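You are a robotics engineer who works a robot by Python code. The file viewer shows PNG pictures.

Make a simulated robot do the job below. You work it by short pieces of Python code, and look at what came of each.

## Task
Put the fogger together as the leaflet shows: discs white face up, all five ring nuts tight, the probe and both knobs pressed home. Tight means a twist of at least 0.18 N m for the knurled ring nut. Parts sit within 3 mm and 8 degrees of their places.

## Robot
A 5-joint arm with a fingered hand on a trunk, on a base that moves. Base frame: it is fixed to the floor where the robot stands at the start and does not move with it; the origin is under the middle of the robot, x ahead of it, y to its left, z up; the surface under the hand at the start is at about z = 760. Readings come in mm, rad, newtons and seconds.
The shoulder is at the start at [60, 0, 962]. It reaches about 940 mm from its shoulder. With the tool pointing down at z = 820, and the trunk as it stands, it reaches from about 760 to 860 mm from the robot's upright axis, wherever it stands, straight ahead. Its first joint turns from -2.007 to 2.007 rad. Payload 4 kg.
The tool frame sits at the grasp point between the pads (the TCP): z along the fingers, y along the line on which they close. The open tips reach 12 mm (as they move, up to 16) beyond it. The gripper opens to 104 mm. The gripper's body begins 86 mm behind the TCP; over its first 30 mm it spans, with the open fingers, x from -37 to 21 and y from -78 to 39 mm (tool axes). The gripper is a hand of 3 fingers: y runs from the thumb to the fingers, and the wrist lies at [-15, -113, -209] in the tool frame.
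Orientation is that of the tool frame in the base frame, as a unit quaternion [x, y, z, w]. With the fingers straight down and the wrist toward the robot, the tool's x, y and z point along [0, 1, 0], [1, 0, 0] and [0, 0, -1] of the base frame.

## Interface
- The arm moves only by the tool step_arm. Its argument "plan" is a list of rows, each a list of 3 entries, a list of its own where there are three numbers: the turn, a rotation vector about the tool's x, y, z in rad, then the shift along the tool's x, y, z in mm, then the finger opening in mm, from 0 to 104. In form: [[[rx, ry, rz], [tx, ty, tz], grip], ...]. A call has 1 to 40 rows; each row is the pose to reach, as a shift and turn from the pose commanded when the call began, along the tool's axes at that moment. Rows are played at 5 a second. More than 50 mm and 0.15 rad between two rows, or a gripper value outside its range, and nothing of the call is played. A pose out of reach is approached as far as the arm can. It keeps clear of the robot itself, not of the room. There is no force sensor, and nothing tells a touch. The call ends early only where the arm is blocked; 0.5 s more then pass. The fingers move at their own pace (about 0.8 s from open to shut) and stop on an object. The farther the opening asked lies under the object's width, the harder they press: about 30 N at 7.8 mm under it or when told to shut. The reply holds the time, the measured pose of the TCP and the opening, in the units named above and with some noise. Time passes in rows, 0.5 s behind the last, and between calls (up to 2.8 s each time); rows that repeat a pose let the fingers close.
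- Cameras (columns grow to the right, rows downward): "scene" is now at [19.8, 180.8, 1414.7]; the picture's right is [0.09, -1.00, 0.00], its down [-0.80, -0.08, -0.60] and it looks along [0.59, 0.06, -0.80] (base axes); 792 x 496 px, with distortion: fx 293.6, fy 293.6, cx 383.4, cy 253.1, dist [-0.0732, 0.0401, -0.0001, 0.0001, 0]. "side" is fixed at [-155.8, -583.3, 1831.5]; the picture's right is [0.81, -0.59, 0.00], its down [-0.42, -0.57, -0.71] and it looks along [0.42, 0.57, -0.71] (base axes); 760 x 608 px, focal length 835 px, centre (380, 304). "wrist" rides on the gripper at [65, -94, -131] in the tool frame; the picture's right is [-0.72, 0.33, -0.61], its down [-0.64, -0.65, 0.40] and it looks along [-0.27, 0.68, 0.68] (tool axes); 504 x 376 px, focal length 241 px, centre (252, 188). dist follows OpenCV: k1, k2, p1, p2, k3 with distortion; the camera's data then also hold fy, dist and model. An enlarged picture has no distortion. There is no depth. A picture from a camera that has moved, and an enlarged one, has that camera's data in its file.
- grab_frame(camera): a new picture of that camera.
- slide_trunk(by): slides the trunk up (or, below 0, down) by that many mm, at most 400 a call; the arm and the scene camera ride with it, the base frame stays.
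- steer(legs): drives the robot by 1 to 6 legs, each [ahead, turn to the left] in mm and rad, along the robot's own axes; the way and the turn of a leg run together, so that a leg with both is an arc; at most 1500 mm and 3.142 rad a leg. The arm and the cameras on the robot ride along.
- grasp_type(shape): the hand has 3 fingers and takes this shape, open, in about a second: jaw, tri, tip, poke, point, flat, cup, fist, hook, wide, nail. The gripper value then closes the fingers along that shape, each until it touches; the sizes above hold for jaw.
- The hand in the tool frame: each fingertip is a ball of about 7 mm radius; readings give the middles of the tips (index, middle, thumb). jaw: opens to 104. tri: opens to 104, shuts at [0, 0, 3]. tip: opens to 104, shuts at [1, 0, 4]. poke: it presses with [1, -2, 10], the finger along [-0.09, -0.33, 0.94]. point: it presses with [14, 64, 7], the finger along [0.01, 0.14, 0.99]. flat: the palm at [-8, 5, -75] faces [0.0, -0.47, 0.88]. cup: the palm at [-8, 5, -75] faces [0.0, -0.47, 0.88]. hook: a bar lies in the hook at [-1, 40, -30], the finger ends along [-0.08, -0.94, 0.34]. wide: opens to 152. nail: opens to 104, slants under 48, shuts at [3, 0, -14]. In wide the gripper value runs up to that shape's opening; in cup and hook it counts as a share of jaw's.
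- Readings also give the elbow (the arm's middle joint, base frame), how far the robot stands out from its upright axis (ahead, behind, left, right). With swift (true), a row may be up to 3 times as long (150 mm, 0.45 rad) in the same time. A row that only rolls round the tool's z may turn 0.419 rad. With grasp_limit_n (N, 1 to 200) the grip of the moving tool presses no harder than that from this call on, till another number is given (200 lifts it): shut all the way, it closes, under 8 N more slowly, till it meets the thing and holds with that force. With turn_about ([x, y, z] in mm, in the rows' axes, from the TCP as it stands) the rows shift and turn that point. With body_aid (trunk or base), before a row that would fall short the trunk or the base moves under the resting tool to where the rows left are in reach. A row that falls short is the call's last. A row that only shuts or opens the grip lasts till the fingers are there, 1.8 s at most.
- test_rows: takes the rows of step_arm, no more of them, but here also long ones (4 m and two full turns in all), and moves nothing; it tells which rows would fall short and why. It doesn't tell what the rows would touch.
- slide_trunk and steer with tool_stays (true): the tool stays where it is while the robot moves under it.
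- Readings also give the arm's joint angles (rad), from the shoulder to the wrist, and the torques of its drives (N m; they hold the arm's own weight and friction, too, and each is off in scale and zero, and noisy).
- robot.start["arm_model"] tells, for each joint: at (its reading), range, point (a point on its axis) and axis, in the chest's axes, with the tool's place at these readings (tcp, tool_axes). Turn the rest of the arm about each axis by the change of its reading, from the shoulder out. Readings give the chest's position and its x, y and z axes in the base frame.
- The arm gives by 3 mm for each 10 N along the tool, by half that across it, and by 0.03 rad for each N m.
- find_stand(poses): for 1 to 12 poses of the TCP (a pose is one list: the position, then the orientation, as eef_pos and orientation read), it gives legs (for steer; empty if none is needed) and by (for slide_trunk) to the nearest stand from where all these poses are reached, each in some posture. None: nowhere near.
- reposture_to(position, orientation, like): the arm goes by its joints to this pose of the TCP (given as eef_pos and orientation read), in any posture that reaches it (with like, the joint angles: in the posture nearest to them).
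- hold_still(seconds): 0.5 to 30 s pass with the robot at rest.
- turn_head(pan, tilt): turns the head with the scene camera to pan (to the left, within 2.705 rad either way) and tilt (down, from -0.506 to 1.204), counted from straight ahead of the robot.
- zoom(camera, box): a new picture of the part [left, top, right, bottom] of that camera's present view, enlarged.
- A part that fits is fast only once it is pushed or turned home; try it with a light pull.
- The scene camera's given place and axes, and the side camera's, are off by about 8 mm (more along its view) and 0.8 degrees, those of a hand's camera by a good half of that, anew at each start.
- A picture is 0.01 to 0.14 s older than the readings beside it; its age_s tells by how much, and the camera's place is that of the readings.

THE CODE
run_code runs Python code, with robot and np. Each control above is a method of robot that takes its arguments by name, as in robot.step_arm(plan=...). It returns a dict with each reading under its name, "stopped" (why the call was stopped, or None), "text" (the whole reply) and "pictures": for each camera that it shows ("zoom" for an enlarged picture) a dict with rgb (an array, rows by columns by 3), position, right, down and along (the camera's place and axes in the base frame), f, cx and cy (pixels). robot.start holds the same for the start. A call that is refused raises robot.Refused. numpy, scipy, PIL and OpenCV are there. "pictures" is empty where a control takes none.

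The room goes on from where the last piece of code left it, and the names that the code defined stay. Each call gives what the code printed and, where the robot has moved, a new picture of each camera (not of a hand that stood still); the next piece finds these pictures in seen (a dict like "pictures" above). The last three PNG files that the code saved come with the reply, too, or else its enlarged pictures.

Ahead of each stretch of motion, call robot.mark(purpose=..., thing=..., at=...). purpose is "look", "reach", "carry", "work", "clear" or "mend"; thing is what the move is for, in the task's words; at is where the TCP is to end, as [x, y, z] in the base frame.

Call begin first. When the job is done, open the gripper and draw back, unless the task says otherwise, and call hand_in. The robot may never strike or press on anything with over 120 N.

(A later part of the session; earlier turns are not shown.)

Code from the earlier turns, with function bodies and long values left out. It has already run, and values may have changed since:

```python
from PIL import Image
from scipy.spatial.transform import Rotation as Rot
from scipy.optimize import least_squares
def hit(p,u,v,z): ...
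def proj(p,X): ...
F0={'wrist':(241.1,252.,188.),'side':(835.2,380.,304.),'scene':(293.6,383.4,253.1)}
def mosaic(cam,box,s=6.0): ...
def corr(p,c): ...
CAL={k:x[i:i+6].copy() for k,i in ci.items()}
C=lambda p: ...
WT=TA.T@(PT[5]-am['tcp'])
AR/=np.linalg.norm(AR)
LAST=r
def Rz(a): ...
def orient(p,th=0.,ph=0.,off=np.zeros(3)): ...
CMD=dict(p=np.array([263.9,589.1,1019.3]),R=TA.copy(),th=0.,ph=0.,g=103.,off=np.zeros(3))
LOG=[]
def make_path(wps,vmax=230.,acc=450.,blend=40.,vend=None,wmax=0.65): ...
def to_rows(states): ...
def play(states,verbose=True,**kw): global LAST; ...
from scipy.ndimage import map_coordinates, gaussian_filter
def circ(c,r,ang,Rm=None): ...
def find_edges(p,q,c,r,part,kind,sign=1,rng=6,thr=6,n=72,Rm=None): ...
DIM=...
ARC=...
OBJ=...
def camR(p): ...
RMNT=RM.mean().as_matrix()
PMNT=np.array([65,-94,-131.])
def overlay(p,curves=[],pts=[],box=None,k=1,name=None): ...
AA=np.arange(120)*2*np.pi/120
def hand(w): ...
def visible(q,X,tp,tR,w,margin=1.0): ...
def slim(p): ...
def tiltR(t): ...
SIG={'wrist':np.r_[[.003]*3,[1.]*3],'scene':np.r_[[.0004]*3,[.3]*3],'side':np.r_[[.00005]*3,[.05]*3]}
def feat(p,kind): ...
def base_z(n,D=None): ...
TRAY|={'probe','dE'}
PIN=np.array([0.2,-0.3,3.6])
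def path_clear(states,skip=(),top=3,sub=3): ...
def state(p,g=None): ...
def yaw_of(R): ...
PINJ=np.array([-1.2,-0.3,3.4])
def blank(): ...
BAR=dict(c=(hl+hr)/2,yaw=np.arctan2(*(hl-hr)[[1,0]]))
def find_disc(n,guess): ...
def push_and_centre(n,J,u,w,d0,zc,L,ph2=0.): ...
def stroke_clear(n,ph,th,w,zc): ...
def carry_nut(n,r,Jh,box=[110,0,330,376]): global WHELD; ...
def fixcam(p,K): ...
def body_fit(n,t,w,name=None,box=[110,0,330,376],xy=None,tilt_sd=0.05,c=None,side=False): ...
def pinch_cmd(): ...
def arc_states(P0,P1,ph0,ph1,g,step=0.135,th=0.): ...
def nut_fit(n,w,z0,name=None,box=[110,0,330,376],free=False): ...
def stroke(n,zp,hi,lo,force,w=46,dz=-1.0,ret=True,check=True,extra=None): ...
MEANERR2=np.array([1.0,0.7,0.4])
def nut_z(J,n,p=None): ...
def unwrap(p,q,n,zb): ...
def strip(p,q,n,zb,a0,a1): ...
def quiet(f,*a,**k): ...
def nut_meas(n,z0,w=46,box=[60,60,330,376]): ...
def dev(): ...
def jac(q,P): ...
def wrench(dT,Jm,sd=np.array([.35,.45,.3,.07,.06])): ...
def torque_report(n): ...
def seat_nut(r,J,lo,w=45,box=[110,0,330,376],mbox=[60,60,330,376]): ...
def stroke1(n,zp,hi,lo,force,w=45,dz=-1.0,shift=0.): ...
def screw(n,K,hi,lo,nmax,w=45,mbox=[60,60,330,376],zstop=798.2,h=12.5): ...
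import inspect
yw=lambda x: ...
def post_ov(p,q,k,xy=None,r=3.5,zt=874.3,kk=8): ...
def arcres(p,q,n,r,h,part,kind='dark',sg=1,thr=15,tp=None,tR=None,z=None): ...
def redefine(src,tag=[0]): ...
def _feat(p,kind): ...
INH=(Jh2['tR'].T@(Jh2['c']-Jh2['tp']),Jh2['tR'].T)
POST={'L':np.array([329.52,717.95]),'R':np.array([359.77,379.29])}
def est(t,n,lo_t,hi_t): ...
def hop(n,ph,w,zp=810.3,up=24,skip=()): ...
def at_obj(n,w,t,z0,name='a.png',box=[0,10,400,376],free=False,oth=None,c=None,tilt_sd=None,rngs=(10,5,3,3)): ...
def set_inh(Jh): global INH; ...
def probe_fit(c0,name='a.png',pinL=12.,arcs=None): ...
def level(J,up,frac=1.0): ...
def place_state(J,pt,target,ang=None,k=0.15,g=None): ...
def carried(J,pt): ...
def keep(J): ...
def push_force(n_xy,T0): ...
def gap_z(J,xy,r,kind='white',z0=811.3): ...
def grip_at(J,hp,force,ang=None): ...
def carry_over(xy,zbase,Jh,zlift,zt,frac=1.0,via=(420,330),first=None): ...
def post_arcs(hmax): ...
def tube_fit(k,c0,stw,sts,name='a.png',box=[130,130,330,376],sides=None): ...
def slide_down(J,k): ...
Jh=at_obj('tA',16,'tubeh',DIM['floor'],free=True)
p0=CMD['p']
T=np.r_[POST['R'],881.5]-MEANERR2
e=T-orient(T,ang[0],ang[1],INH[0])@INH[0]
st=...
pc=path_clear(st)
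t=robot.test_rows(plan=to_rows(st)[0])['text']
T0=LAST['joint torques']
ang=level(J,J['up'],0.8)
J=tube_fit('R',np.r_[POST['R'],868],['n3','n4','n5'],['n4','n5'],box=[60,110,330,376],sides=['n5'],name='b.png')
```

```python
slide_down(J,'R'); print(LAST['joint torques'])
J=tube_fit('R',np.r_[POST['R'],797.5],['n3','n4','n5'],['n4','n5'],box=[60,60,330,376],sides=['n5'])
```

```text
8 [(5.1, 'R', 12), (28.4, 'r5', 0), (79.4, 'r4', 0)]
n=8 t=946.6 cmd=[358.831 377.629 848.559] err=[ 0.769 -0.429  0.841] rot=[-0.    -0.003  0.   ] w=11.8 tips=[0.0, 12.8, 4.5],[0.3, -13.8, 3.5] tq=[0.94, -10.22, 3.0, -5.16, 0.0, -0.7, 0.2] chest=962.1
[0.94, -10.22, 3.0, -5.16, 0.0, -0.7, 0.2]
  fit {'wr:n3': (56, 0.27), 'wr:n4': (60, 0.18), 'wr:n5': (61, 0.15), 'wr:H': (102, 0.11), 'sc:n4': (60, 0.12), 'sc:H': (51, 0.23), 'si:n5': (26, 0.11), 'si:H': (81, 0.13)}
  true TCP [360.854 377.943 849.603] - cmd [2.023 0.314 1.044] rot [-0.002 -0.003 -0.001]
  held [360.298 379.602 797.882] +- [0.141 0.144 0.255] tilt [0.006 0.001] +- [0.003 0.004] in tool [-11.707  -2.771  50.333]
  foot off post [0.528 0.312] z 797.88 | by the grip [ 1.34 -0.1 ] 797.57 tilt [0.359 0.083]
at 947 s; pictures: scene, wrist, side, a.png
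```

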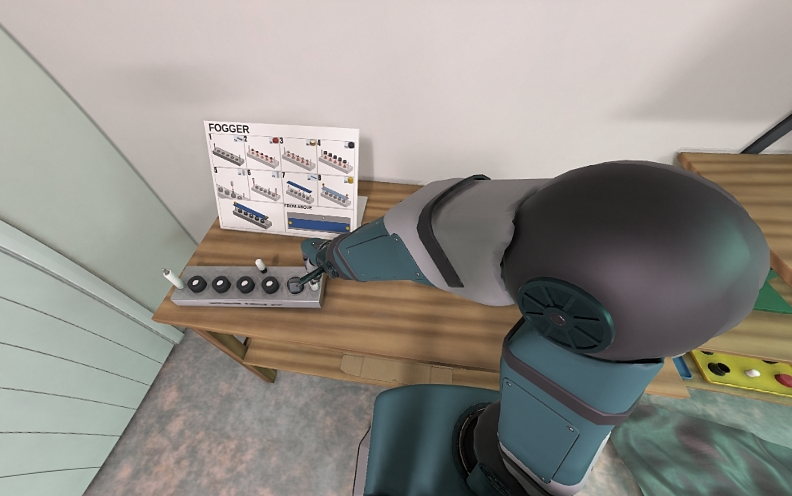

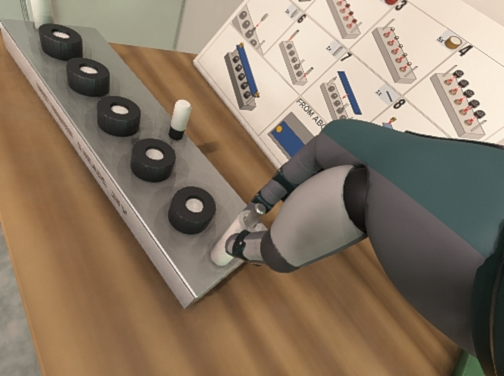

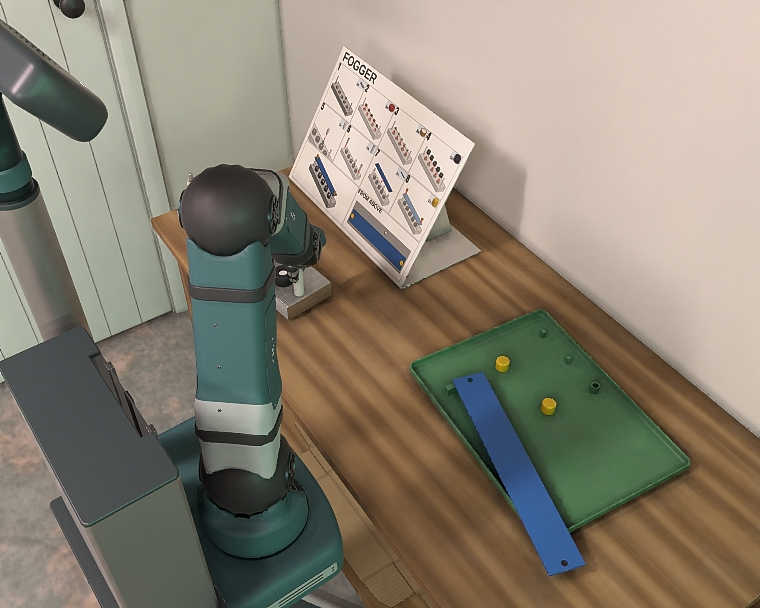

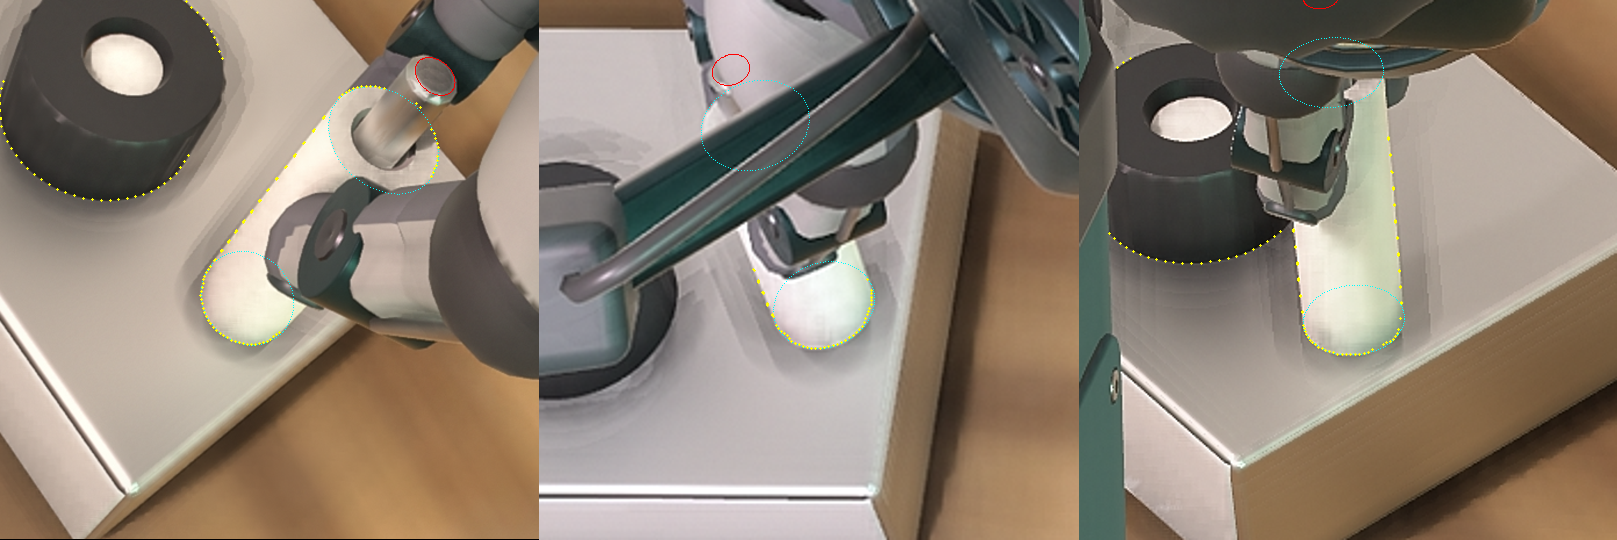

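```python
print(robot.start['arm_model']); print({k:v for k,v in LAST.items() if k not in('pictures','text')})
print(BAR,PINJ,PIN,WT,AR)
ps=mosaic('scene',[120,300,700,496],s=2.5); Image.fromarray(ps['rgb']).save('a.png')
pd=mosaic('side',[0,200,480,608],s=2.5); Image.fromarray(pd['rgb']).save('b.png')
```

```text
{'at': [-1.21283, 0.36198, 0.0, 1.41913, 0.0, 0.71454, 0.01047], 'range': [[-1.95477, 1.95477], [-0.31416, 2.70526], [0.0, 0.0], [0.03491, 2.56563], [0.0, 0.0], [-2.00713, 2.00713], [-3.00197, 3.00197]], 'point': [[60.0, -0.2, -99.9], [60.0, -0.2, 0.1], [72.6, 33.5, 95.3], [114.4, 145.0, 304.2], [156.0, 256.3, 317.1], [238.6, 477.2, 266.8], [253.3, 516.7, 210.9]], 'axis': [[0.0, 0.0002, -1.0], [-0.9366, 0.3503, 0.0001], [0.0, 0.0, 0.0], [-0.9366, 0.3503, 0.0001], [0.0, 0.0, 0.0], [-0.9366, 0.3503, 0.0001], [0.2109, 0.5639, -0.7985]], 'slides': [False, False, False, False, False, False, False], 'tcp': [263.9, 589.1, 57.7], 'tool_axes': [[-0.9336, 0.3582, 0.0064], [0.3582, 0.9337, 0.0003], [-0.0059, 0.0025, -1.0]]}
{'stopped': None, 'time_s': 946.6, 'eef_pos': [359.6, 377.2, 849.4], 'orientation': [0.489, 0.862, 0.09, -0.099], 'width': 11.8, 'shape': 'tip', 'fingertips': [[0.0, 12.8, 4.5], [-7.9, -2.8, -58.8], [0.3, -13.8, 3.5]], 'joint angles': [-0.843, 0.154, 0.0, 2.306, 0.0, -0.063, 0.393], 'joint torques': [0.94, -10.22, 3.0, -5.16, 0.0, -0.7, 0.2], 'elbow': [121.0, 66.5, 1292.1], "joints allow a turn about the tool's z of": [0.0, 0.0], 'trunk travel left (down, up)': [-475.0, 515.0], 'robot x, y, heading': [0.3, -1.4, -0.001], 'stands out': [414.0, 286.0, 400.0, 326.0], 'chest position': [0.1, -0.4, 962.1], 'chest axes': [[1.0, 0.0, 0.0002], [0.0, 1.0, -0.0001], [-0.0002, 0.0001, 1.0]], 'head pan, tilt': [0.094, 0.93]}
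{'c': array([ 429.036, -109.213,  784.7  ]), 'yaw': np.float64(1.2508711926615934)} [-1.2 -0.3  3.4] [ 0.2 -0.3  3.6] [ -15.122 -113.483 -209.231] [-0.     0.602  0.799]
at 947 s; pictures: a.png, b.png
```

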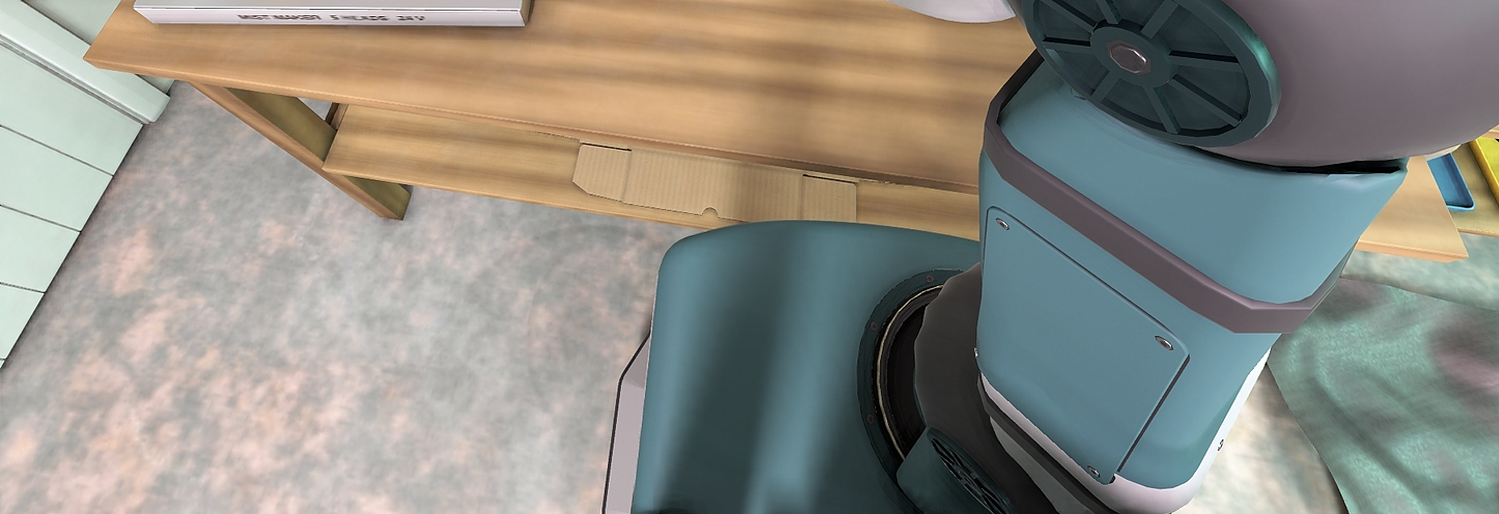

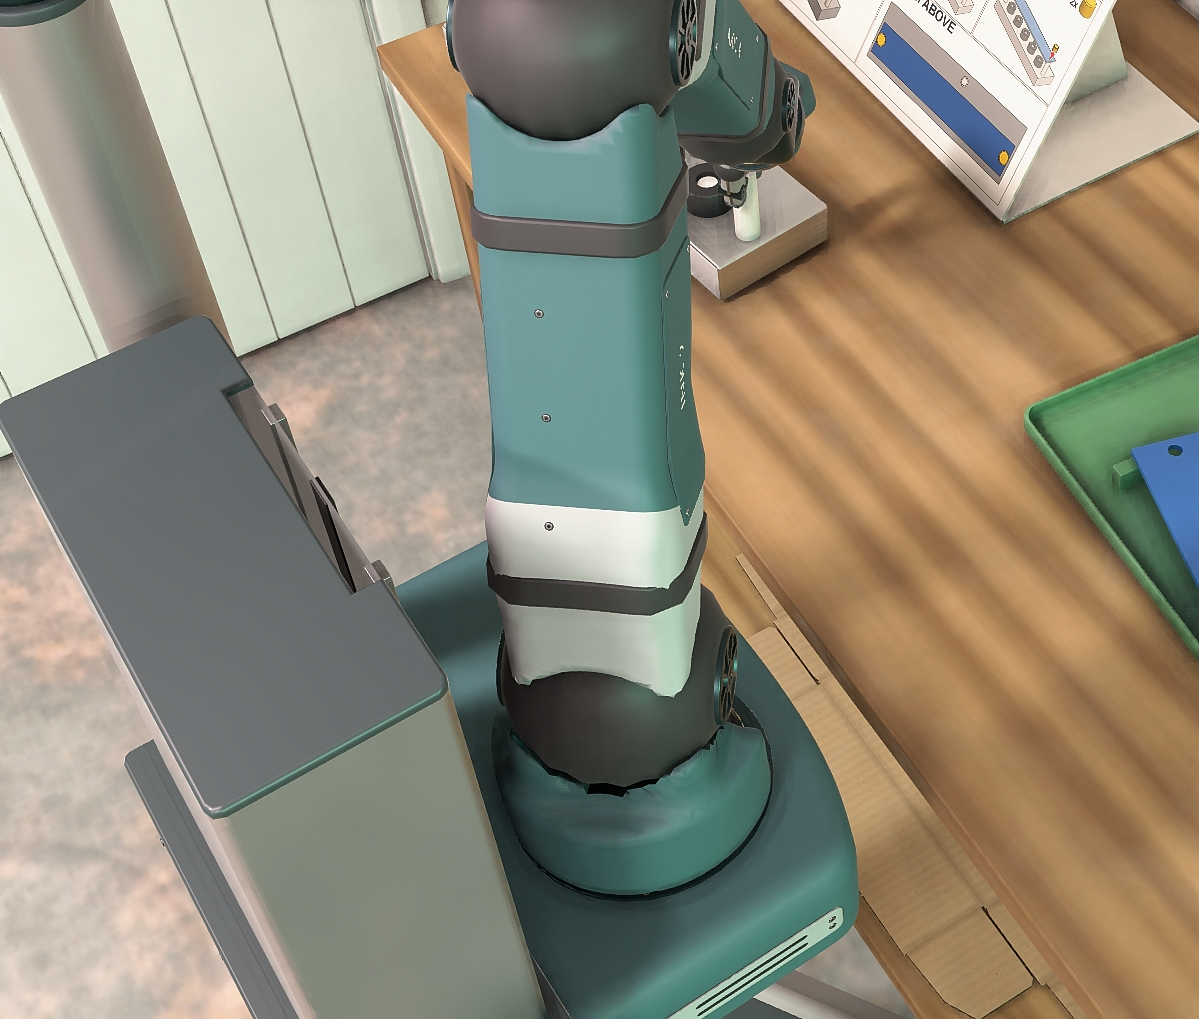

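```python
qs=C(ps); qd=C(pd)
for n,uv,z in [('table FL',(85,62),761),('table edge',(600,137),761),('table edge',(978,188),761),('table FR',(1467,258),761),('leg foot a',(385,218),0),('leg foot b',(403,219),0),('leg foot c',(411,187),0),
  ('door',(143,123),0),('door',(80,231),0),('door',(0,370),0),('frame',(156,122),0)]:
    print(n,hit(qs,*uv,z).round())
for z in (150,200,250,300,400): print('shelf',z,hit(qs,323,167,z).round(),hit(qs,680,224,z).round(),hit(qd,862,895,z).round(),hit(qd,950,1019,z).round())
for z in (780,820,850,862): print('block',z,hit(qs,668,250,z).round(),hit(qs,800,221,z).round(),hit(qs,975,240,z).round(),hit(qs,632,510,z).round(),hit(qd,850,850,z).round(),hit(qd,560,1019,z).round())
for z in (100,200,300): print('base',z,[hit(qs,*uv,z).round() for uv in((650,335),(620,378),(603,510))],[hit(qd,*uv,z).round() for uv in((765,985),(850,1019),(125,752),(255,1019))])
print('door side',hit(qd,432,278,0).round(),hit(qd,0,455,0).round())
print(robot.start['text'][:1500] if 'text' in robot.start else '')
print(sorted({tuple(l['stands out']) for l in LOG if 'stands out' in l},key=lambda t:t[0])[:3],sorted({tuple(l['stands out']) for l in LOG if 'stands out' in l},key=lambda t:t[2])[:3])
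blank()
```

```text
table FL [247. 774. 761.]
table edge [226. 273. 761.]
table edge [215. -54. 761.]
table FR [ 200. -432.  761.]
leg foot a [280. 755.   0.]
leg foot b [282. 722.   0.]
leg foot c [337. 726.   0.]
door [ 401. 1289.    0.]
door [ 204. 1296.    0.]
door [  -8. 1302.    0.]
frame [ 406. 1265.    0.]
shelf 150 [320. 825. 150.] [292. 218. 150.] [317. 209. 150.] [313.  72. 150.]
shelf 200 [308. 799. 200.] [281. 216. 200.] [303. 186. 200.] [299.  53. 200.]
shelf 250 [297. 773. 250.] [271. 214. 250.] [289. 162. 250.] [285.  33. 250.]
shelf 300 [285. 747. 300.] [260. 212. 300.] [275. 139. 300.] [271.  14. 300.]
shelf 400 [261. 696. 400.] [239. 208. 400.] [247.  92. 400.] [243. -25. 400.]
block 780 [137. 201. 780.] [169.  98. 780.] [169. -39. 780.] [-21. 207. 780.] [150. -60. 780.] [-28. -52. 780.]
block 820 [130. 199. 820.] [160. 103. 820.] [160. -26. 820.] [-18. 204. 820.] [138. -80. 820.] [-33. -72. 820.]
block 850 [125. 198. 850.] [153. 106. 850.] [153. -16. 850.] [-16. 203. 850.] [129. -95. 850.] [-37. -87. 850.]
block 862 [123. 197. 862.] [150. 107. 862.] [150. -12. 862.] [-15. 202. 862.] [ 126. -101.  862.] [-38. -93. 862.]
base 100 [array([140., 249., 100.]), array([ 81., 286., 100.]), array([-70., 286., 100.])] [array([215., 212., 100.]), array([257., 142., 100.]), array([-153.,  770.,  100.]), array([-158.,  445.,  100.])]
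base 200 [array([131., 243., 200.]), array([ 77., 277., 200.]), array([-63., 277., 200.])] [array([193., 166., 200.]), array([233., 101., 200.]), array([-153.,  692.,  200.]), array([-158.,  386.,  200.])]
base 300 [array([122., 237., 300.]), array([ 72., 268., 300.]), array([-56., 268., 300.])] [array([172., 120., 300.]), array([209.,  59., 300.]), array([-153.,  614.,  300.]), array([-158.,  327.,  300.])]
door side [ 399. 1283.    0.] [-127. 1314.   -0.]
time_s: 0.0
eef_pos: [263.6, 590.2, 1019.1]
orientation: [0.183, 0.983, 0.001, -0.003]
width: 103.5
shape: jaw
fingertips: [[6.7, 58.1, 3.5], [-11.4, 58.5, 3.6], [-0.3, -59.2, 1.8]]
joint angles: [-1.213, 0.361, 0.0, 1.419, 0.0, 0.714, 0.01]
joint torques: [0.8, -15.98, 2.68, -7.99, 0.05, -0.92, 0.16]
elbow: [112.4, 143.7, 1265.9]
trunk travel left (down, up): [-475.0, 515.0]
robot x, y, heading: [0.3, -1.4, -0.001]
stands out: [310.0, 286.0, 660.0, 326.0]
chest position: [0.7, -0.4, 961.7]
chest axes: [[1.0, 0.0, 0.0], [0.0, 1.0, -0.0002], [0.0, 0.0002, 1.0]]
head pan, tilt: [0.094, 0.93]
[(356.0, 286.0, 597.0, 326.0), (356.0, 286.0, 598.0, 326.0), (357.0, 286.0, 657.0, 326.0)] [(696.0, 286.0, 326.0, 326.0), (662.0, 286.0, 326.0, 326.0), (657.0, 286.0, 326.0, 326.0)]
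at 947 s; pictures: a.png
```

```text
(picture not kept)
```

```python
fs=[k for k,v in globals().items() if inspect.isfunction(v) and k not in('joint',)]; print(fs)
for l in LOG:
    if l.get('shape')=='jaw': print(l['time_s'],l['cp'].round(1),l['eef_pos'],l['width'],l['fingertips'],l['joint angles'],l['joint torques'][5])
print(CAL,SIG)
blank()
```

```text
['sv', 'zoom', 'least_squares', 'ray', 'hit', 'proj', 'tri', 'mosaic', 'corr', 'model', 'C', 'fk_chest', 'tips_at', 'Rz', 'Rtilt', 'orient', 'make_path', 'to_rows', 'play', 'go', 'map_coordinates', 'gaussian_filter', 'feat', 'circ', 'find_edges', 'base_z', 'fit_obj', 'collect', 'ba', 'camR', 'toolpose', 'overlay', 'hcat', 'sph', 'ng', 'sph_edges', 'report', 'boost', 'in_tool', 'wpose', 'status', 'shot', 'look_tray', 'hand', 'segdist', 'visible', 'slim', 'tiltR', 'seq', 'featR', '_feat', 'at_tray', 'to_tray', 'pick', 'to_body', 'at_body', 'lower', 'recheck', 'release_to', 'seat', 'fit_pts', 'fw', 'fs_', 'body_pics', 'cupstate', 'tipoff', 'tcp_for', 'loc', 'cam_of', '_joint', 'fit_free', 'env', 'spheres', 'clearance', 'scan', 'trayedge', 'path_clear', 'grasp_tcp', 'reach_wps', 'state', 'aim', 'inhand', 'carry_wps', 'refine', 'step', 'body_fit', 'yaw_of', 'ph_for', 'tray_loc', 'blank', 'st_', 'let_go', 'drag_wps', 'do_drag', 'find_disc', 'tipT', 'descend', 'pick2', 'carry_disc', 'set_disc', 'thumb_hover', 'push_and_centre', 'stroke_clear', 'carry_nut', 'fixcam', 'pinch_cmd', 'arc_states', 'nut_fit', 'stroke', 'nut_z', 'unwrap', 'strip', 'quiet', 'nut_meas', 'dev', 'jac', 'wrench', 'torque_report', 'seat_nut', 'stroke1', 'screw', 'yw', 'post_ov', 'arcres', 'redefine', '_feat0', 'yawdev', 'snug', 'est', 'hop', 'firm', 'at_obj', 'grip_at', 'set_inh', 'probe_fit', 'level', 'place_state', 'carried', 'keep', 'push_force',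 'gap_z', 'carry_over', 'post_arcs', 'tube_fit', 'slide_down']
75.7 [440.6 -45.8 789.7] [440.7, -46.3, 790.2] 67.8 [[6.3, 40.8, 3.4], [-11.6, 41.0, 4.4], [0.3, -40.3, 2.9]] [0.155, 0.103, 0.0, 2.557, 0.0, -0.169, -0.035] -1.0
77.3 [439.4 -46.1 786.3] [439.9, -46.5, 786.0] 47.9 [[6.5, 27.1, 4.5], [-10.5, 27.9, 4.3], [-0.2, -36.4, 2.6]] [0.159, 0.11, 0.0, 2.56, 0.0, -0.178, -0.038] -1.18
78.7 [439.4 -46.1 841.3] [439.3, -46.6, 841.8] 46.3 [[6.8, 26.2, 3.7], [-11.0, 27.4, 3.6], [-0.2, -36.4, 2.6]] [0.157, -0.061, 0.0, 2.527, 0.0, 0.024, -0.037] -0.97
80.4 [ 433.  -111.1  791.6] [432.5, -109.6, 792.2] 46.3 [[6.8, 26.2, 3.7], [-11.0, 27.4, 3.6], [-0.2, -36.4, 2.6]] [0.323, 0.108, 0.0, 2.534, 0.0, -0.148, -0.033] -1.06
81.3 [ 431.9 -112.3  786.9] [432.3, -112.4, 786.9] 45.3 [[6.8, 26.2, 3.7], [-11.0, 27.4, 3.6], [0.9, -36.6, 2.9]] [0.328, 0.122, 0.0, 2.538, 0.0, -0.162, -0.037] -0.75
83.9 [446.9 -72.3 841.9] [446.5, -75.4, 842.7] 91.4 [[6.0, 52.4, 4.0], [-10.5, 51.4, 4.0], [0.5, -52.9, 2.9]] [0.227, -0.03, 0.0, 2.487, 0.0, 0.035, -0.044] -0.96
{'wrist': array([-0.005, -0.002,  0.001,  0.942,  3.421, -1.243]), 'scene': array([ 0.001, -0.016,  0.001, 11.012, -0.256,  2.114]), 'side': array([ 0.007, -0.004, -0.001, -2.584, -0.186,  3.671])} {'wrist': array([0.003, 0.003, 0.003, 1.   , 1.   , 1.   ]), 'scene': array([0. , 0. , 0. , 0.3, 0.3, 0.3]), 'side': array([0.  , 0.  , 0.  , 0.05, 0.05, 0.05])}
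at 947 s; pictures: a.png
```

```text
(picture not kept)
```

```python
robot.mark(purpose='clear',thing='spacer tube',at=[float(CMD['p'][0]),float(CMD['p'][1]),895])
play(np.array([state(CMD['p'],28)]))
yb=BAR['yaw']-np.pi/2; yv=np.array([np.cos(yb),np.sin(yb),0]); thb=np.radians(-0.8)
PBAR=np.r_[BAR['c'][:2],782.9]+1.0*yv
from scipy.optimize import brentq
phb=brentq(lambda f: yaw_of(orient(PBAR,thb,f,PINJ))-yb,-0.5,0.5); eb=PBAR-orient(PBAR,thb,phb,PINJ)@PINJ-MEANERR2; print(np.degrees(phb),eb)
p0=CMD['p']
st=make_path([dict(p=[p0[0],p0[1],925],b=35),dict(p=[490,150,905],b=120,th=thb,ph=0.5*(phb+CMD['ph'])),dict(p=eb+[0,0,45],ph=phb,g=67)])
pc=path_clear(st); t=robot.test_rows(plan=to_rows(st)[0])['text']; print(len(st),pc,t[:200]); assert pc[0][0]>4 and t.startswith('every row')
robot.mark(purpose='reach',thing='bar',at=eb.tolist())
play(st)
r=robot.grasp_type(shape='jaw'); LAST=r; CMD['g']=104.; print(r['fingertips'],r['eef_pos'])
blank()
```

```text
n=1 t=947.8 cmd=[358.831 377.629 848.559] err=[ 1.469  0.871 -0.059] rot=[-0.    -0.003  0.   ] w=28.8 tips=[-0.2, 21.6, 4.5],[0.4, -22.6, 2.1] tq=[0.87, -10.18, 2.99, -6.05, 0.04, -0.97, 0.17] chest=962.0
0.13514224489782148 [ 429.605 -109.16   785.901]
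16 [(6.3, 'R', 12), (30.7, 'r5', 0), (37.2, 'bar', 6)] every row is in reach
fingertips at the last pose, as now bent (base frame): [[450.0, -117.0, 827.0], [423.0, -116.0, 880.0], [408.0, -103.0, 828.0]]
n=16 t=951.5 cmd=[ 429.605 -109.16   830.901] err=[1.295 2.76  1.599] rot=[ 0.001  0.003 -0.001] w=67.3 tips=[0.0, 39.4, 3.9],[0.0, -41.0, 3.0] tq=[1.36, -7.53, 3.13, -4.77, -0.04, -0.94, 0.19] chest=962.0
[[6.0, 57.5, 2.3], [-11.6, 52.3, 4.6], [0.3, -59.5, 1.5]] [429.9, -108.0, 832.2]
at 952 s; pictures: scene, wrist, side, a.png
```

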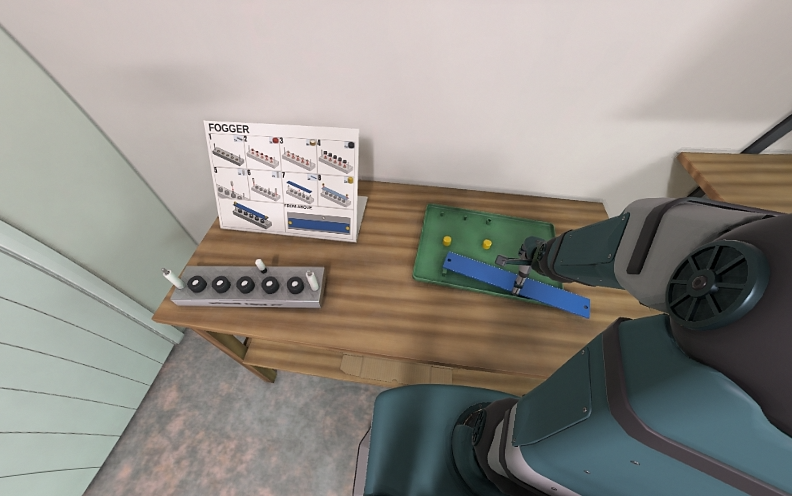

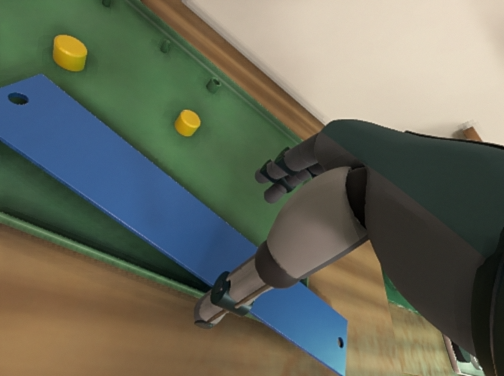

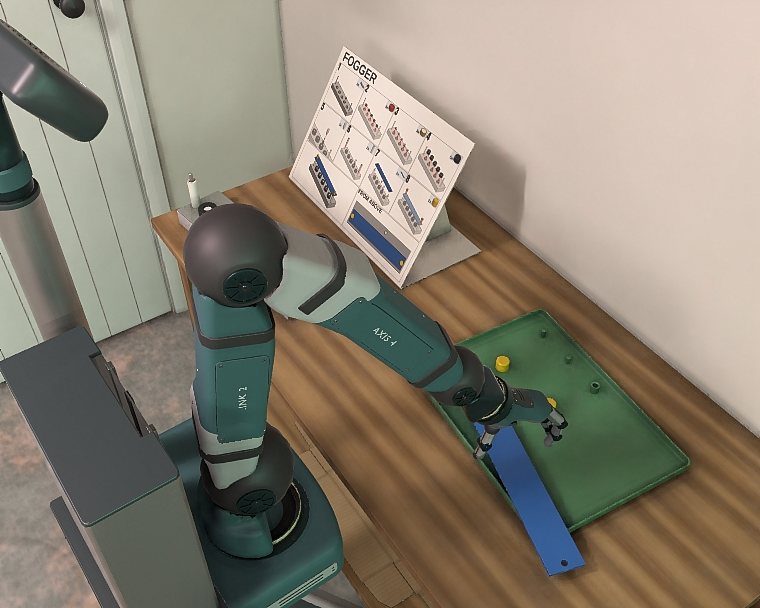

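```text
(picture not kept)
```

```python
hand_tip=hand; SHAPE='jaw'
def hand(w):
    c=hand_tip(w)
    if SHAPE=='tip': return c
    out=[]
    for dx in (5.8,-11.5):
        for a,b,r in c[:6]: out.append((np.r_[dx+(a[0]-b[0])/2*(abs(a[0]-b[0])>7),a[1:]],np.r_[dx-(a[0]-b[0])/2*(abs(a[0]-b[0])>7),b[1:]],r))
    return out+c[6:11]+c[16:]
_feat1=_feat
def _feat(p,kind):
    if kind=='bar':
        if '_bar' not in p:
            a=p['rgb'].astype(np.float32); p['_bar']=gaussian_filter(a[...,2]-0.7*a[...,1]-0.3*a[...,0],0.8)
        return p['_bar']
    return _feat1(p,kind)
def edge_search(p,P,N,kind,sign,rng,thr):
    ts=np.arange(-rng-1.5,rng+1.51,0.25); f=feat(p,kind); H,W=f.shape; pts=P[:,None,:]+ts[None,:,None]*N[:,None,:]
    val=map_coordinates(f,[pts[...,1]-0.5,pts[...,0]-0.5],order=1,mode='nearest'); g=-(val[:,12:]-val[:,:-12])*sign; tt=ts[6:-6]
    k=g.argmax(1); gm=g.max(1); t=np.zeros(len(k))
    for i in range(len(k)):
        lo,hi=max(0,k[i]-10),min(len(tt),k[i]+11); w=np.maximum(g[i,lo:hi]-0.6*gm[i],0)+1e-9; t[i]=(w*tt[lo:hi]).sum()/w.sum()
    E=P+t[:,None]*N; ok=(gm>thr)&(k>0)&(k<len(tt)-1)&(P[:,0]>rng+4)&(P[:,0]<W-rng-4)&(P[:,1]>rng+4)&(P[:,1]<H-rng-4)
    blk=map_coordinates(p['rgb'].sum(2).astype(np.float32),[pts[...,1]-0.5,pts[...,0]-0.5],order=0,mode='nearest').min(1)
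    return E,ok&(blk>0)
BD=np.array([180.,27.,4.,170.,4.75])   # half length, half width, thickness, half hole spacing, hole radius
def bar_feats(oc):
    """outline features seen from camera position oc (bar frame): name, f(dims)->points, outward unit normals in the bar frame, tangents"""
    F=[]; s=np.linspace(-0.97,0.97,48); t=np.linspace(-0.85,0.85,14)
    for sg in(1,-1):
        lo=float(oc[1]*sg>27); F.append((f'long{sg}',lambda d,sg=sg,lo=lo: np.c_[s*180,sg*d[1]+0*s,-lo*d[2]+0*s],np.tile([0,sg,0.],(48,1)),np.tile([1.,0,0],(48,1)),1))
        lo=float(oc[0]*sg>180); F.append((f'end{sg}',lambda d,sg=sg,lo=lo: np.c_[sg*d[0]+0*t,t*27,-lo*d[2]+0*t],np.tile([sg,0,0.],(14,1)),np.tile([0,1.,0],(14,1)),1))
        a0=np.arctan2(oc[1],oc[0]-sg*170)
        for lo,aa in((0.,a0+np.linspace(-0.9,0.9,12)),(1.,a0+np.pi+np.linspace(-0.8,0.8,12))):
            F.append((f'hole{sg}',lambda d,sg=sg,lo=lo,aa=aa: np.c_[sg*d[3]+d[4]*np.cos(aa),d[4]*np.sin(aa),-lo*d[2]+0*aa],-np.c_[np.cos(aa),np.sin(aa),0*aa],np.c_[-np.sin(aa),np.cos(aa),0*aa],1))
    return F
def fit2(pics,statics,bar=None,w=50,rngs=(14,7,4,3),sig=None,free_dims=False,use=('long','end','hole'),prior=None,verbose=True):
    sig=sig or SIG; cams=sorted({p['cam'] for p in pics}); base=[C(slim(p)) for p in pics]; nc=6*len(cams); x=np.zeros(nc+6+5)
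    iw=[p['cam'] for p in pics].index('wrist')
    cam=lambda x,i: corr(base[i],x[6*cams.index(pics[i]['cam']):][:6])
    def tool(x):
        q=cam(x,iw); R=camR(q)@Rot.from_rotvec(CAL['wrist'][:3]).as_matrix().T; pos=q['position']-R@CAL['wrist'][3:]; Rt=R@RMNT.T; return pos-Rt@PMNT,Rt
    pose=lambda x:(bar[0]+x[nc:nc+3],Rot.from_rotvec(x[nc+3:nc+6]).as_matrix()@bar[1])
    for rng in rngs:
        ED=[]; tp,tR=tool(x)
        for i,p in enumerate(pics):
            q=cam(x,i); sc=max(p['f']/F0['wrist'][0]/4,0.6) if p['cam']=='wrist' else 0.6; rg=max(rng*sc,2.5)
            for n in statics.get(p['cam'],[]):
                c0=np.r_[OBJ[n]['xy'],OBJ[n].get('z',base_z(n))]
                if (c0-q['position'])@q['along']<30: continue
                for r_,h,part,kind,sg,thr in ARC[OBJ[n]['t']]:
                    e=find_edges(p,q,c0+[0,0,DIM[h]],DIM[r_],part,kind,sg,rg,thr)
                    if len(e['ang'])<3: continue
                    X=circ(c0+[0,0,DIM[h]],DIM[r_],e['ang']); ok=visible(q,X,tp,tR,w)
                    if bar is not None:
                        c,R=pose(x); a=(X-c)@R; o=(q['position']-c)@R; m=a+(o-a)*(((-2-a[:,2])/(o[2]-a[:,2]))[:,None]); ok&=~((a[:,2]<-2)&(np.abs(m[:,0])<185)&(np.abs(m[:,1])<32))
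                    if ok.sum()>=3: ED.append((i,n,(lambda x,X=X[ok]: X),e['E'][ok],e['N'][ok]))
            if bar is not None:
                c,R=pose(x)
                for n,f,nb,tb,sg in bar_feats((q['position']-c)@R):
                    if not n.startswith(use): continue
                    X=c+f(BD+x[nc+6:])@R.T
                    if ((X-q['position'])@q['along']).min()<20: continue
                    P=proj(q,X); T=proj(q,X+0.1*tb@R.T)-P; N=np.c_[T[:,1],-T[:,0]]; N/=np.linalg.norm(N,axis=1)[:,None]; N*=np.sign(np.sum(N*(proj(q,X+0.1*nb@R.T)-P),1))[:,None]
                    E,ok=edge_search(p,P,N,'bar',sg,min(rg,5) if n.startswith('hole') and p['cam']!='wrist' else rg,12); ok&=visible(q,X,tp,tR,w,4.)
                    if ok.sum()>=3: ED.append((i,n,(lambda x,f=f,ok=ok: pose(x)[0]+f(BD+x[nc+6:])[ok]@pose(x)[1].T),E[ok],N[ok]))
        fs=max(rng/5,0.6)
        def rs(x,raw=False):
            Q=[cam(x,i) for i in range(len(pics))]; r=[np.sum((proj(Q[i],f(x))-E)*N,1) for i,n,f,E,N in ED]
            if raw: return r
            r=np.concatenate(r); r=np.sign(r)*fs*np.sqrt(np.log1p((r/fs)**2))/1.5
            pr=[x[6*k:6*k+6]/sig[c] for k,c in enumerate(cams)]+[x[nc:nc+3]/10,x[nc+3:nc+6]/0.05,x[nc+6:]/(1. if free_dims else 1e-3)]
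            if prior: pr.append(prior(*pose(x),*tool(x)))
            return np.r_[r,np.concatenate(pr)]
        s=least_squares(rs,x,x_scale='jac',max_nfev=12); x=s.x
    tp,tR=tool(x); sd=np.sqrt(np.diag(np.linalg.inv(s.jac.T@s.jac))); st={}
    for (i,n,f,E,N),r in zip(ED,rs(x,True)): st.setdefault(pics[i]['cam'][:2]+':'+n,[]).extend(np.abs(r))
    out=dict(tp=tp,tR=tR,Q=[cam(x,i) for i in range(len(pics))],pics=pics,ED=ED,dims=BD+x[nc+6:],corr={c:x[6*k:6*k+6] for k,c in enumerate(cams)})
    if bar is not None: out['c'],out['R']=pose(x)
    if verbose:
        print('  fit',{k:(len(v),round(float(np.median(v)),2)) for k,v in st.items()}); print('  true TCP',tp,'- cmd',tp-CMD['p'],'rot',Rot.from_matrix(CMD['R'].T@tR).as_rotvec())
        if bar is not None:
            c,R=pose(x); print('  bar',c,'+-',sd[nc:nc+3],'yaw %.2f pitch %.2f roll %.2f'%(np.degrees(np.arctan2(R[1,0],R[0,0])),np.degrees(np.arcsin(R[2,0])),np.degrees(np.arcsin(R[2,1]))),'+-',np.degrees(sd[nc+3:nc+6]),'in tool',tR.T@(c-tp),'dims',out['dims'] if free_dims else '')
    return keep(out)
def show_ends(B,name='a.png',half=30,extra=[],px=190):
    rows=[]; c,R=B['c'],B['R']; d=B['dims']
    for sg in(1,-1):
        ims=[]; h=c+sg*d[3]*R[:,0]
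        for i,(p,q) in enumerate(zip(B['pics'],B['Q'])):
            if (h-q['position'])@q['along']<20: continue
            m=proj(q,h); hh=half*p['f']/((h-q['position'])@q['along'])
            if not(0<m[0]<p['rgb'].shape[1] and 0<m[1]<p['rgb'].shape[0]): continue
            cv=[(proj(q,circ(h-z*R[:,2],d[4],AA,R)),'cyan') for z in(0,d[2])]+[(proj(q,X),col) for X,col in extra]
            ims.append(overlay(p,cv,[(E,'yellow') for j,n,f,E,N in B['ED'] if j==i],box=(m[0]-hh,m[1]-hh,m[0]+hh,m[1]+hh),k=px/hh).resize((2*px,2*px)))
        rows.append(ims)
    im=Image.new('RGB',(2*px*max(1,max(len(r) for r in rows)),4*px))
    for j,r in enumerate(rows):
        for i,a in enumerate(r): im.paste(a,(2*px*i,2*px*j))
    im.save(name)
pics=[mosaic('wrist',[0,0,420,376],s=3.5),mosaic('scene',[430,230,605,330],s=6),mosaic('side',[440,345,600,590],s=4)]
B=fit2(pics,dict(wrist=['kA','kB'],scene=['kA','kB'],side=['kA']),bar=(BAR['c'].copy(),Rz(BAR['yaw'])),w=104,free_dims=True); show_ends(B)
```

```text
fit {'wr:kA': (72, 0.34), 'wr:kB': (72, 0.32), 'wr:long1': (35, 0.07), 'wr:end1': (7, 0.1), 'wr:hole1': (24, 0.08), 'wr:long-1': (29, 0.03), 'wr:end-1': (11, 0.11), 'wr:hole-1': (23, 0.07), 'sc:kA': (72, 0.18), 'sc:kB': (72, 0.18), 'sc:long1': (44, 0.04), 'sc:end1': (14, 0.03), 'sc:hole1': (23, 0.06), 'sc:long-1': (34, 0.03), 'sc:end-1': (14, 0.2), 'sc:hole-1': (24, 0.12), 'si:kA': (43, 0.28), 'si:long1': (28, 0.12), 'si:long-1': (31, 0.06), 'si:end-1': (14, 0.08), 'si:hole-1': (24, 0.08)}
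  true TCP [ 431.08  -107.014  831.087] - cmd [1.475 2.146 0.186] rot [-0.002  0.002 -0.005]
  bar [ 428.602 -109.505  784.458] +- [0.15  0.089 0.246] yaw 71.64 pitch 0.14 roll -0.04 +- [0.134 0.352 0.038] in tool [-3.119 -2.299 46.601] dims [179.827  26.914   4.204 169.792   4.763]
at 952 s; pictures: a.png
```

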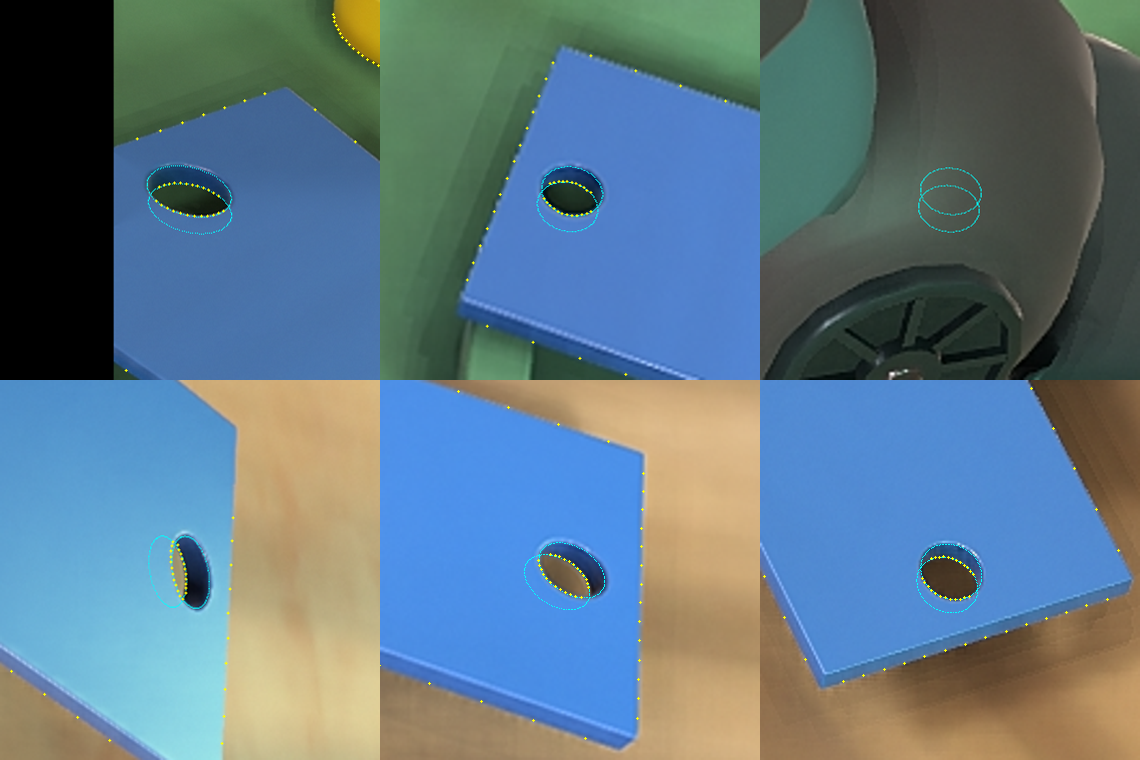

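```python
BD=np.array([179.85,26.92,4.15,169.85,4.76])
BAR=dict(c=B['c'].copy(),yaw=np.arctan2(B['R'][1,0],B['R'][0,0])); yb=BAR['yaw']-np.pi/2; yv=np.array([np.cos(yb),np.sin(yb),0])
PBAR=np.r_[BAR['c'][:2],782.7]+2.0*yv
phb=brentq(lambda f: yaw_of(orient(PBAR,thb,f,PINJ))-yb-0.003,-0.5,0.5); eb=PBAR-orient(PBAR,thb,phb,PINJ)@PINJ-MEANERR2; print(np.degrees(phb),eb)
play(make_path([dict(p=eb+[0,0,28],g=68,ph=phb,v=80,b=5),dict(p=eb+[0,0,4],v=60)]))
def tray_bar(w,name='a.png'):
    pics=[mosaic('wrist',[0,0,420,376],s=3.5),mosaic('scene',[430,230,605,330],s=6),mosaic('side',[440,345,600,590],s=4)]
    B_=fit2(pics,dict(wrist=['kA','kB'],scene=['kA','kB'],side=['kA']),bar=(B['c'].copy(),B['R'].copy()),w=w); show_ends(B_,name); return B_
B1=tray_bar(68)
print('tips z',[(B1['tp']+B1['tR']@np.array(t))[2].round(2) for t in LAST['fingertips']])
```

```text
0.2730366104959505 [ 430.12  -109.759  785.698]
n=5 t=953.9 cmd=[ 430.12  -109.759  789.698] err=[-0.32  -0.541  0.602] rot=[-0.    -0.003  0.001] w=67.7 tips=[5.6, 40.3, 3.9],[0.2, -40.9, 3.6] tq=[0.74, -9.21, 3.21, -4.95, -0.02, -0.85, 0.27] chest=962.0
  fit {'wr:kA': (39, 0.23), 'wr:kB': (72, 0.44), 'wr:long1': (30, 0.05), 'wr:end1': (5, 0.47), 'wr:hole1': (20, 0.25), 'wr:long-1': (27, 0.05), 'wr:end-1': (13, 0.16), 'wr:hole-1': (14, 0.58), 'sc:kA': (72, 0.17), 'sc:kB': (72, 0.15), 'sc:long1': (39, 0.06), 'sc:end1': (14, 0.03), 'sc:hole1': (23, 0.03), 'sc:long-1': (20, 0.03), 'sc:end-1': (7, 0.27), 'sc:hole-1': (24, 0.1), 'si:kA': (72, 0.23), 'si:long1': (24, 0.11), 'si:long-1': (27, 0.04), 'si:end-1': (14, 0.11), 'si:hole-1': (24, 0.04)}
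  true TCP [ 430.684 -109.87   789.614] - cmd [ 0.564 -0.112 -0.084] rot [ 0.     0.001 -0.   ]
  bar [ 428.552 -109.507  784.515] +- [0.142 0.087 0.205] yaw 71.63 pitch 0.13 roll -0.08 +- [0.073 0.154 0.033] in tool [-0.306 -2.209  5.07 ] dims 
tips z [np.float64(786.26), np.float64(787.34), np.float64(785.44)]
at 954 s; pictures: scene, wrist, side, a.png
```

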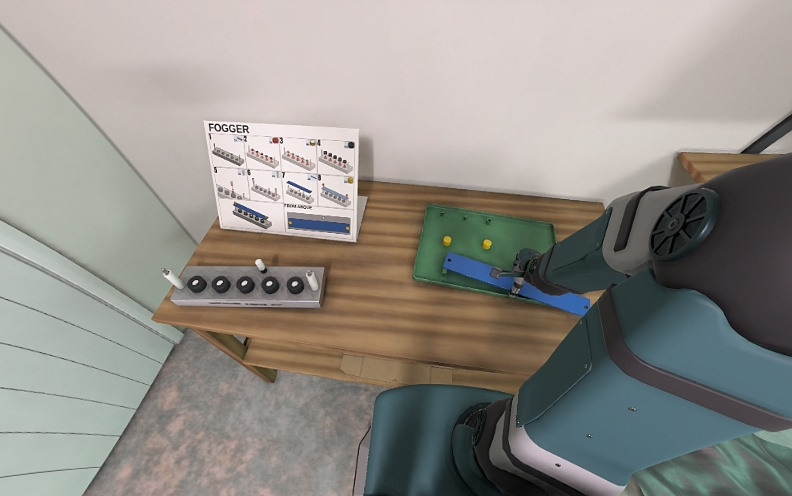

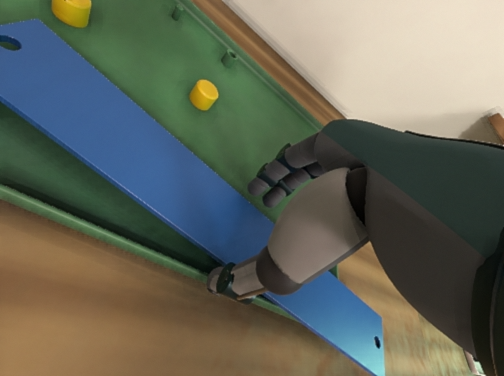

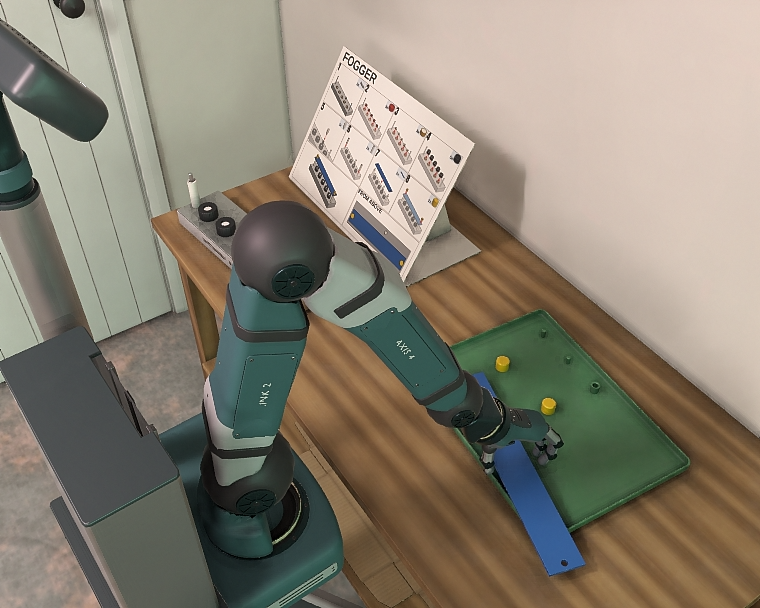

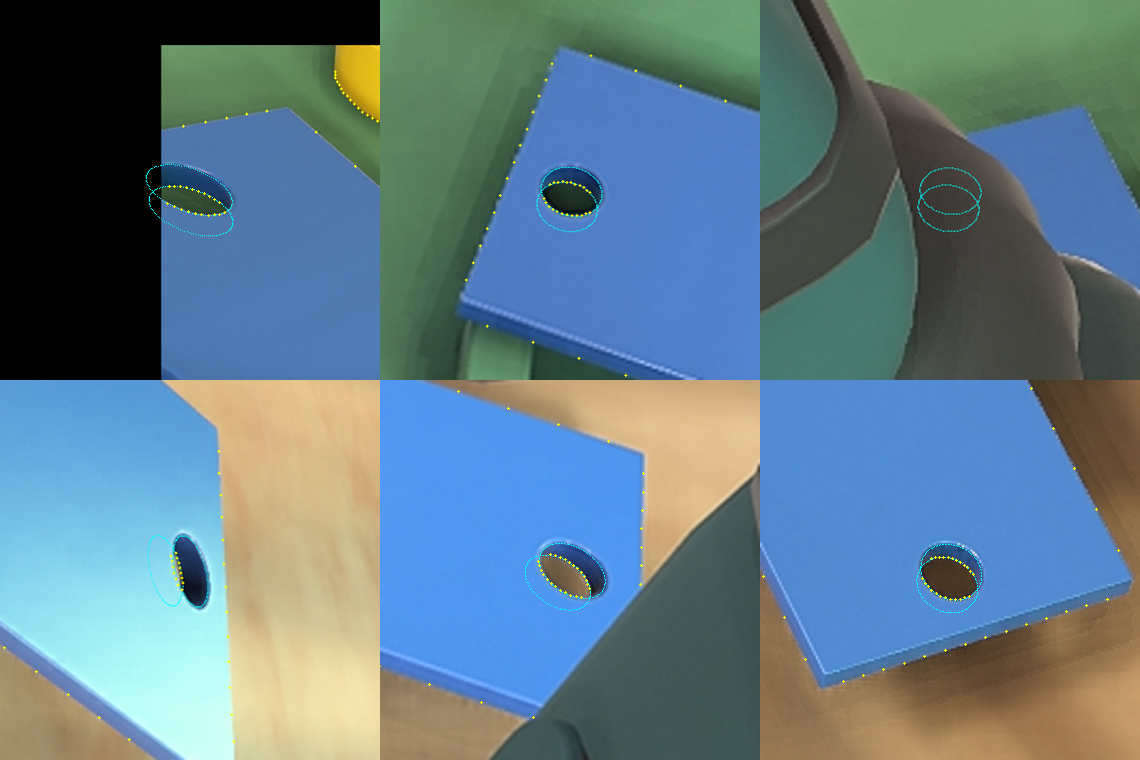

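```python
B=B1; xv=B['tR'][:,0].copy(); xv[2]=0
tgt=B['tp']+3.3*xv+1.5*yv; tgt[2]=786.15
s=place_state(B,B['tp'],tgt,k=0.2); s[4]=brentq(lambda f: yaw_of(orient(s[:3],thb,f))-yb,-0.5,0.5); print(np.degrees(s[4]))
play(np.array([s,np.r_[s[:5],0]]),grasp_limit_n=18); print(LAST['fingertips'])
B=tray_bar(50)
print('tips z',[(B['tp']+B['tR']@np.array(t))[2].round(2) for t in LAST['fingertips']])
```

```text
-0.06357753240471681
n=2 t=955.8 cmd=[ 432.493 -107.261  786.137] err=[-1.693 -1.239  0.863] rot=[ 0.001 -0.003  0.001] w=46.5 tips=[6.0, 25.9, 3.9],[-0.4, -37.4, 2.6] tq=[0.55, -8.42, 2.94, -5.86, 0.02, -1.29, 0.2] chest=962.0
[[6.0, 25.9, 3.9], [-10.9, 27.0, 3.7], [-0.4, -37.4, 2.6]]
  fit {'wr:kA': (40, 0.29), 'wr:kB': (72, 0.5), 'wr:long1': (33, 0.07), 'wr:end1': (5, 0.5), 'wr:hole1': (20, 0.26), 'wr:long-1': (24, 0.05), 'wr:end-1': (12, 0.12), 'wr:hole-1': (12, 0.45), 'sc:kA': (72, 0.18), 'sc:kB': (72, 0.17), 'sc:long1': (40, 0.04), 'sc:end1': (14, 0.05), 'sc:hole1': (24, 0.03), 'sc:long-1': (20, 0.03), 'sc:end-1': (3, 0.46), 'sc:hole-1': (23, 0.14), 'si:kA': (72, 0.18), 'si:long1': (23, 0.09), 'si:long-1': (26, 0.03), 'si:end-1': (14, 0.08), 'si:hole-1': (24, 0.06)}
  true TCP [ 432.369 -107.193  786.771] - cmd [-0.125  0.067  0.634] rot [ 0.001 -0.001 -0.003]
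  bar [ 426.495 -108.875  784.506] +- [0.154 0.089 0.224] yaw 71.62 pitch 0.21 roll -0.65 +- [0.075 0.164 0.033] in tool [-3.43  -5.084  2.2  ] dims 
tips z [np.float64(783.21), np.float64(783.42), np.float64(783.69)]
at 956 s; pictures: scene, wrist, side, a.png
```

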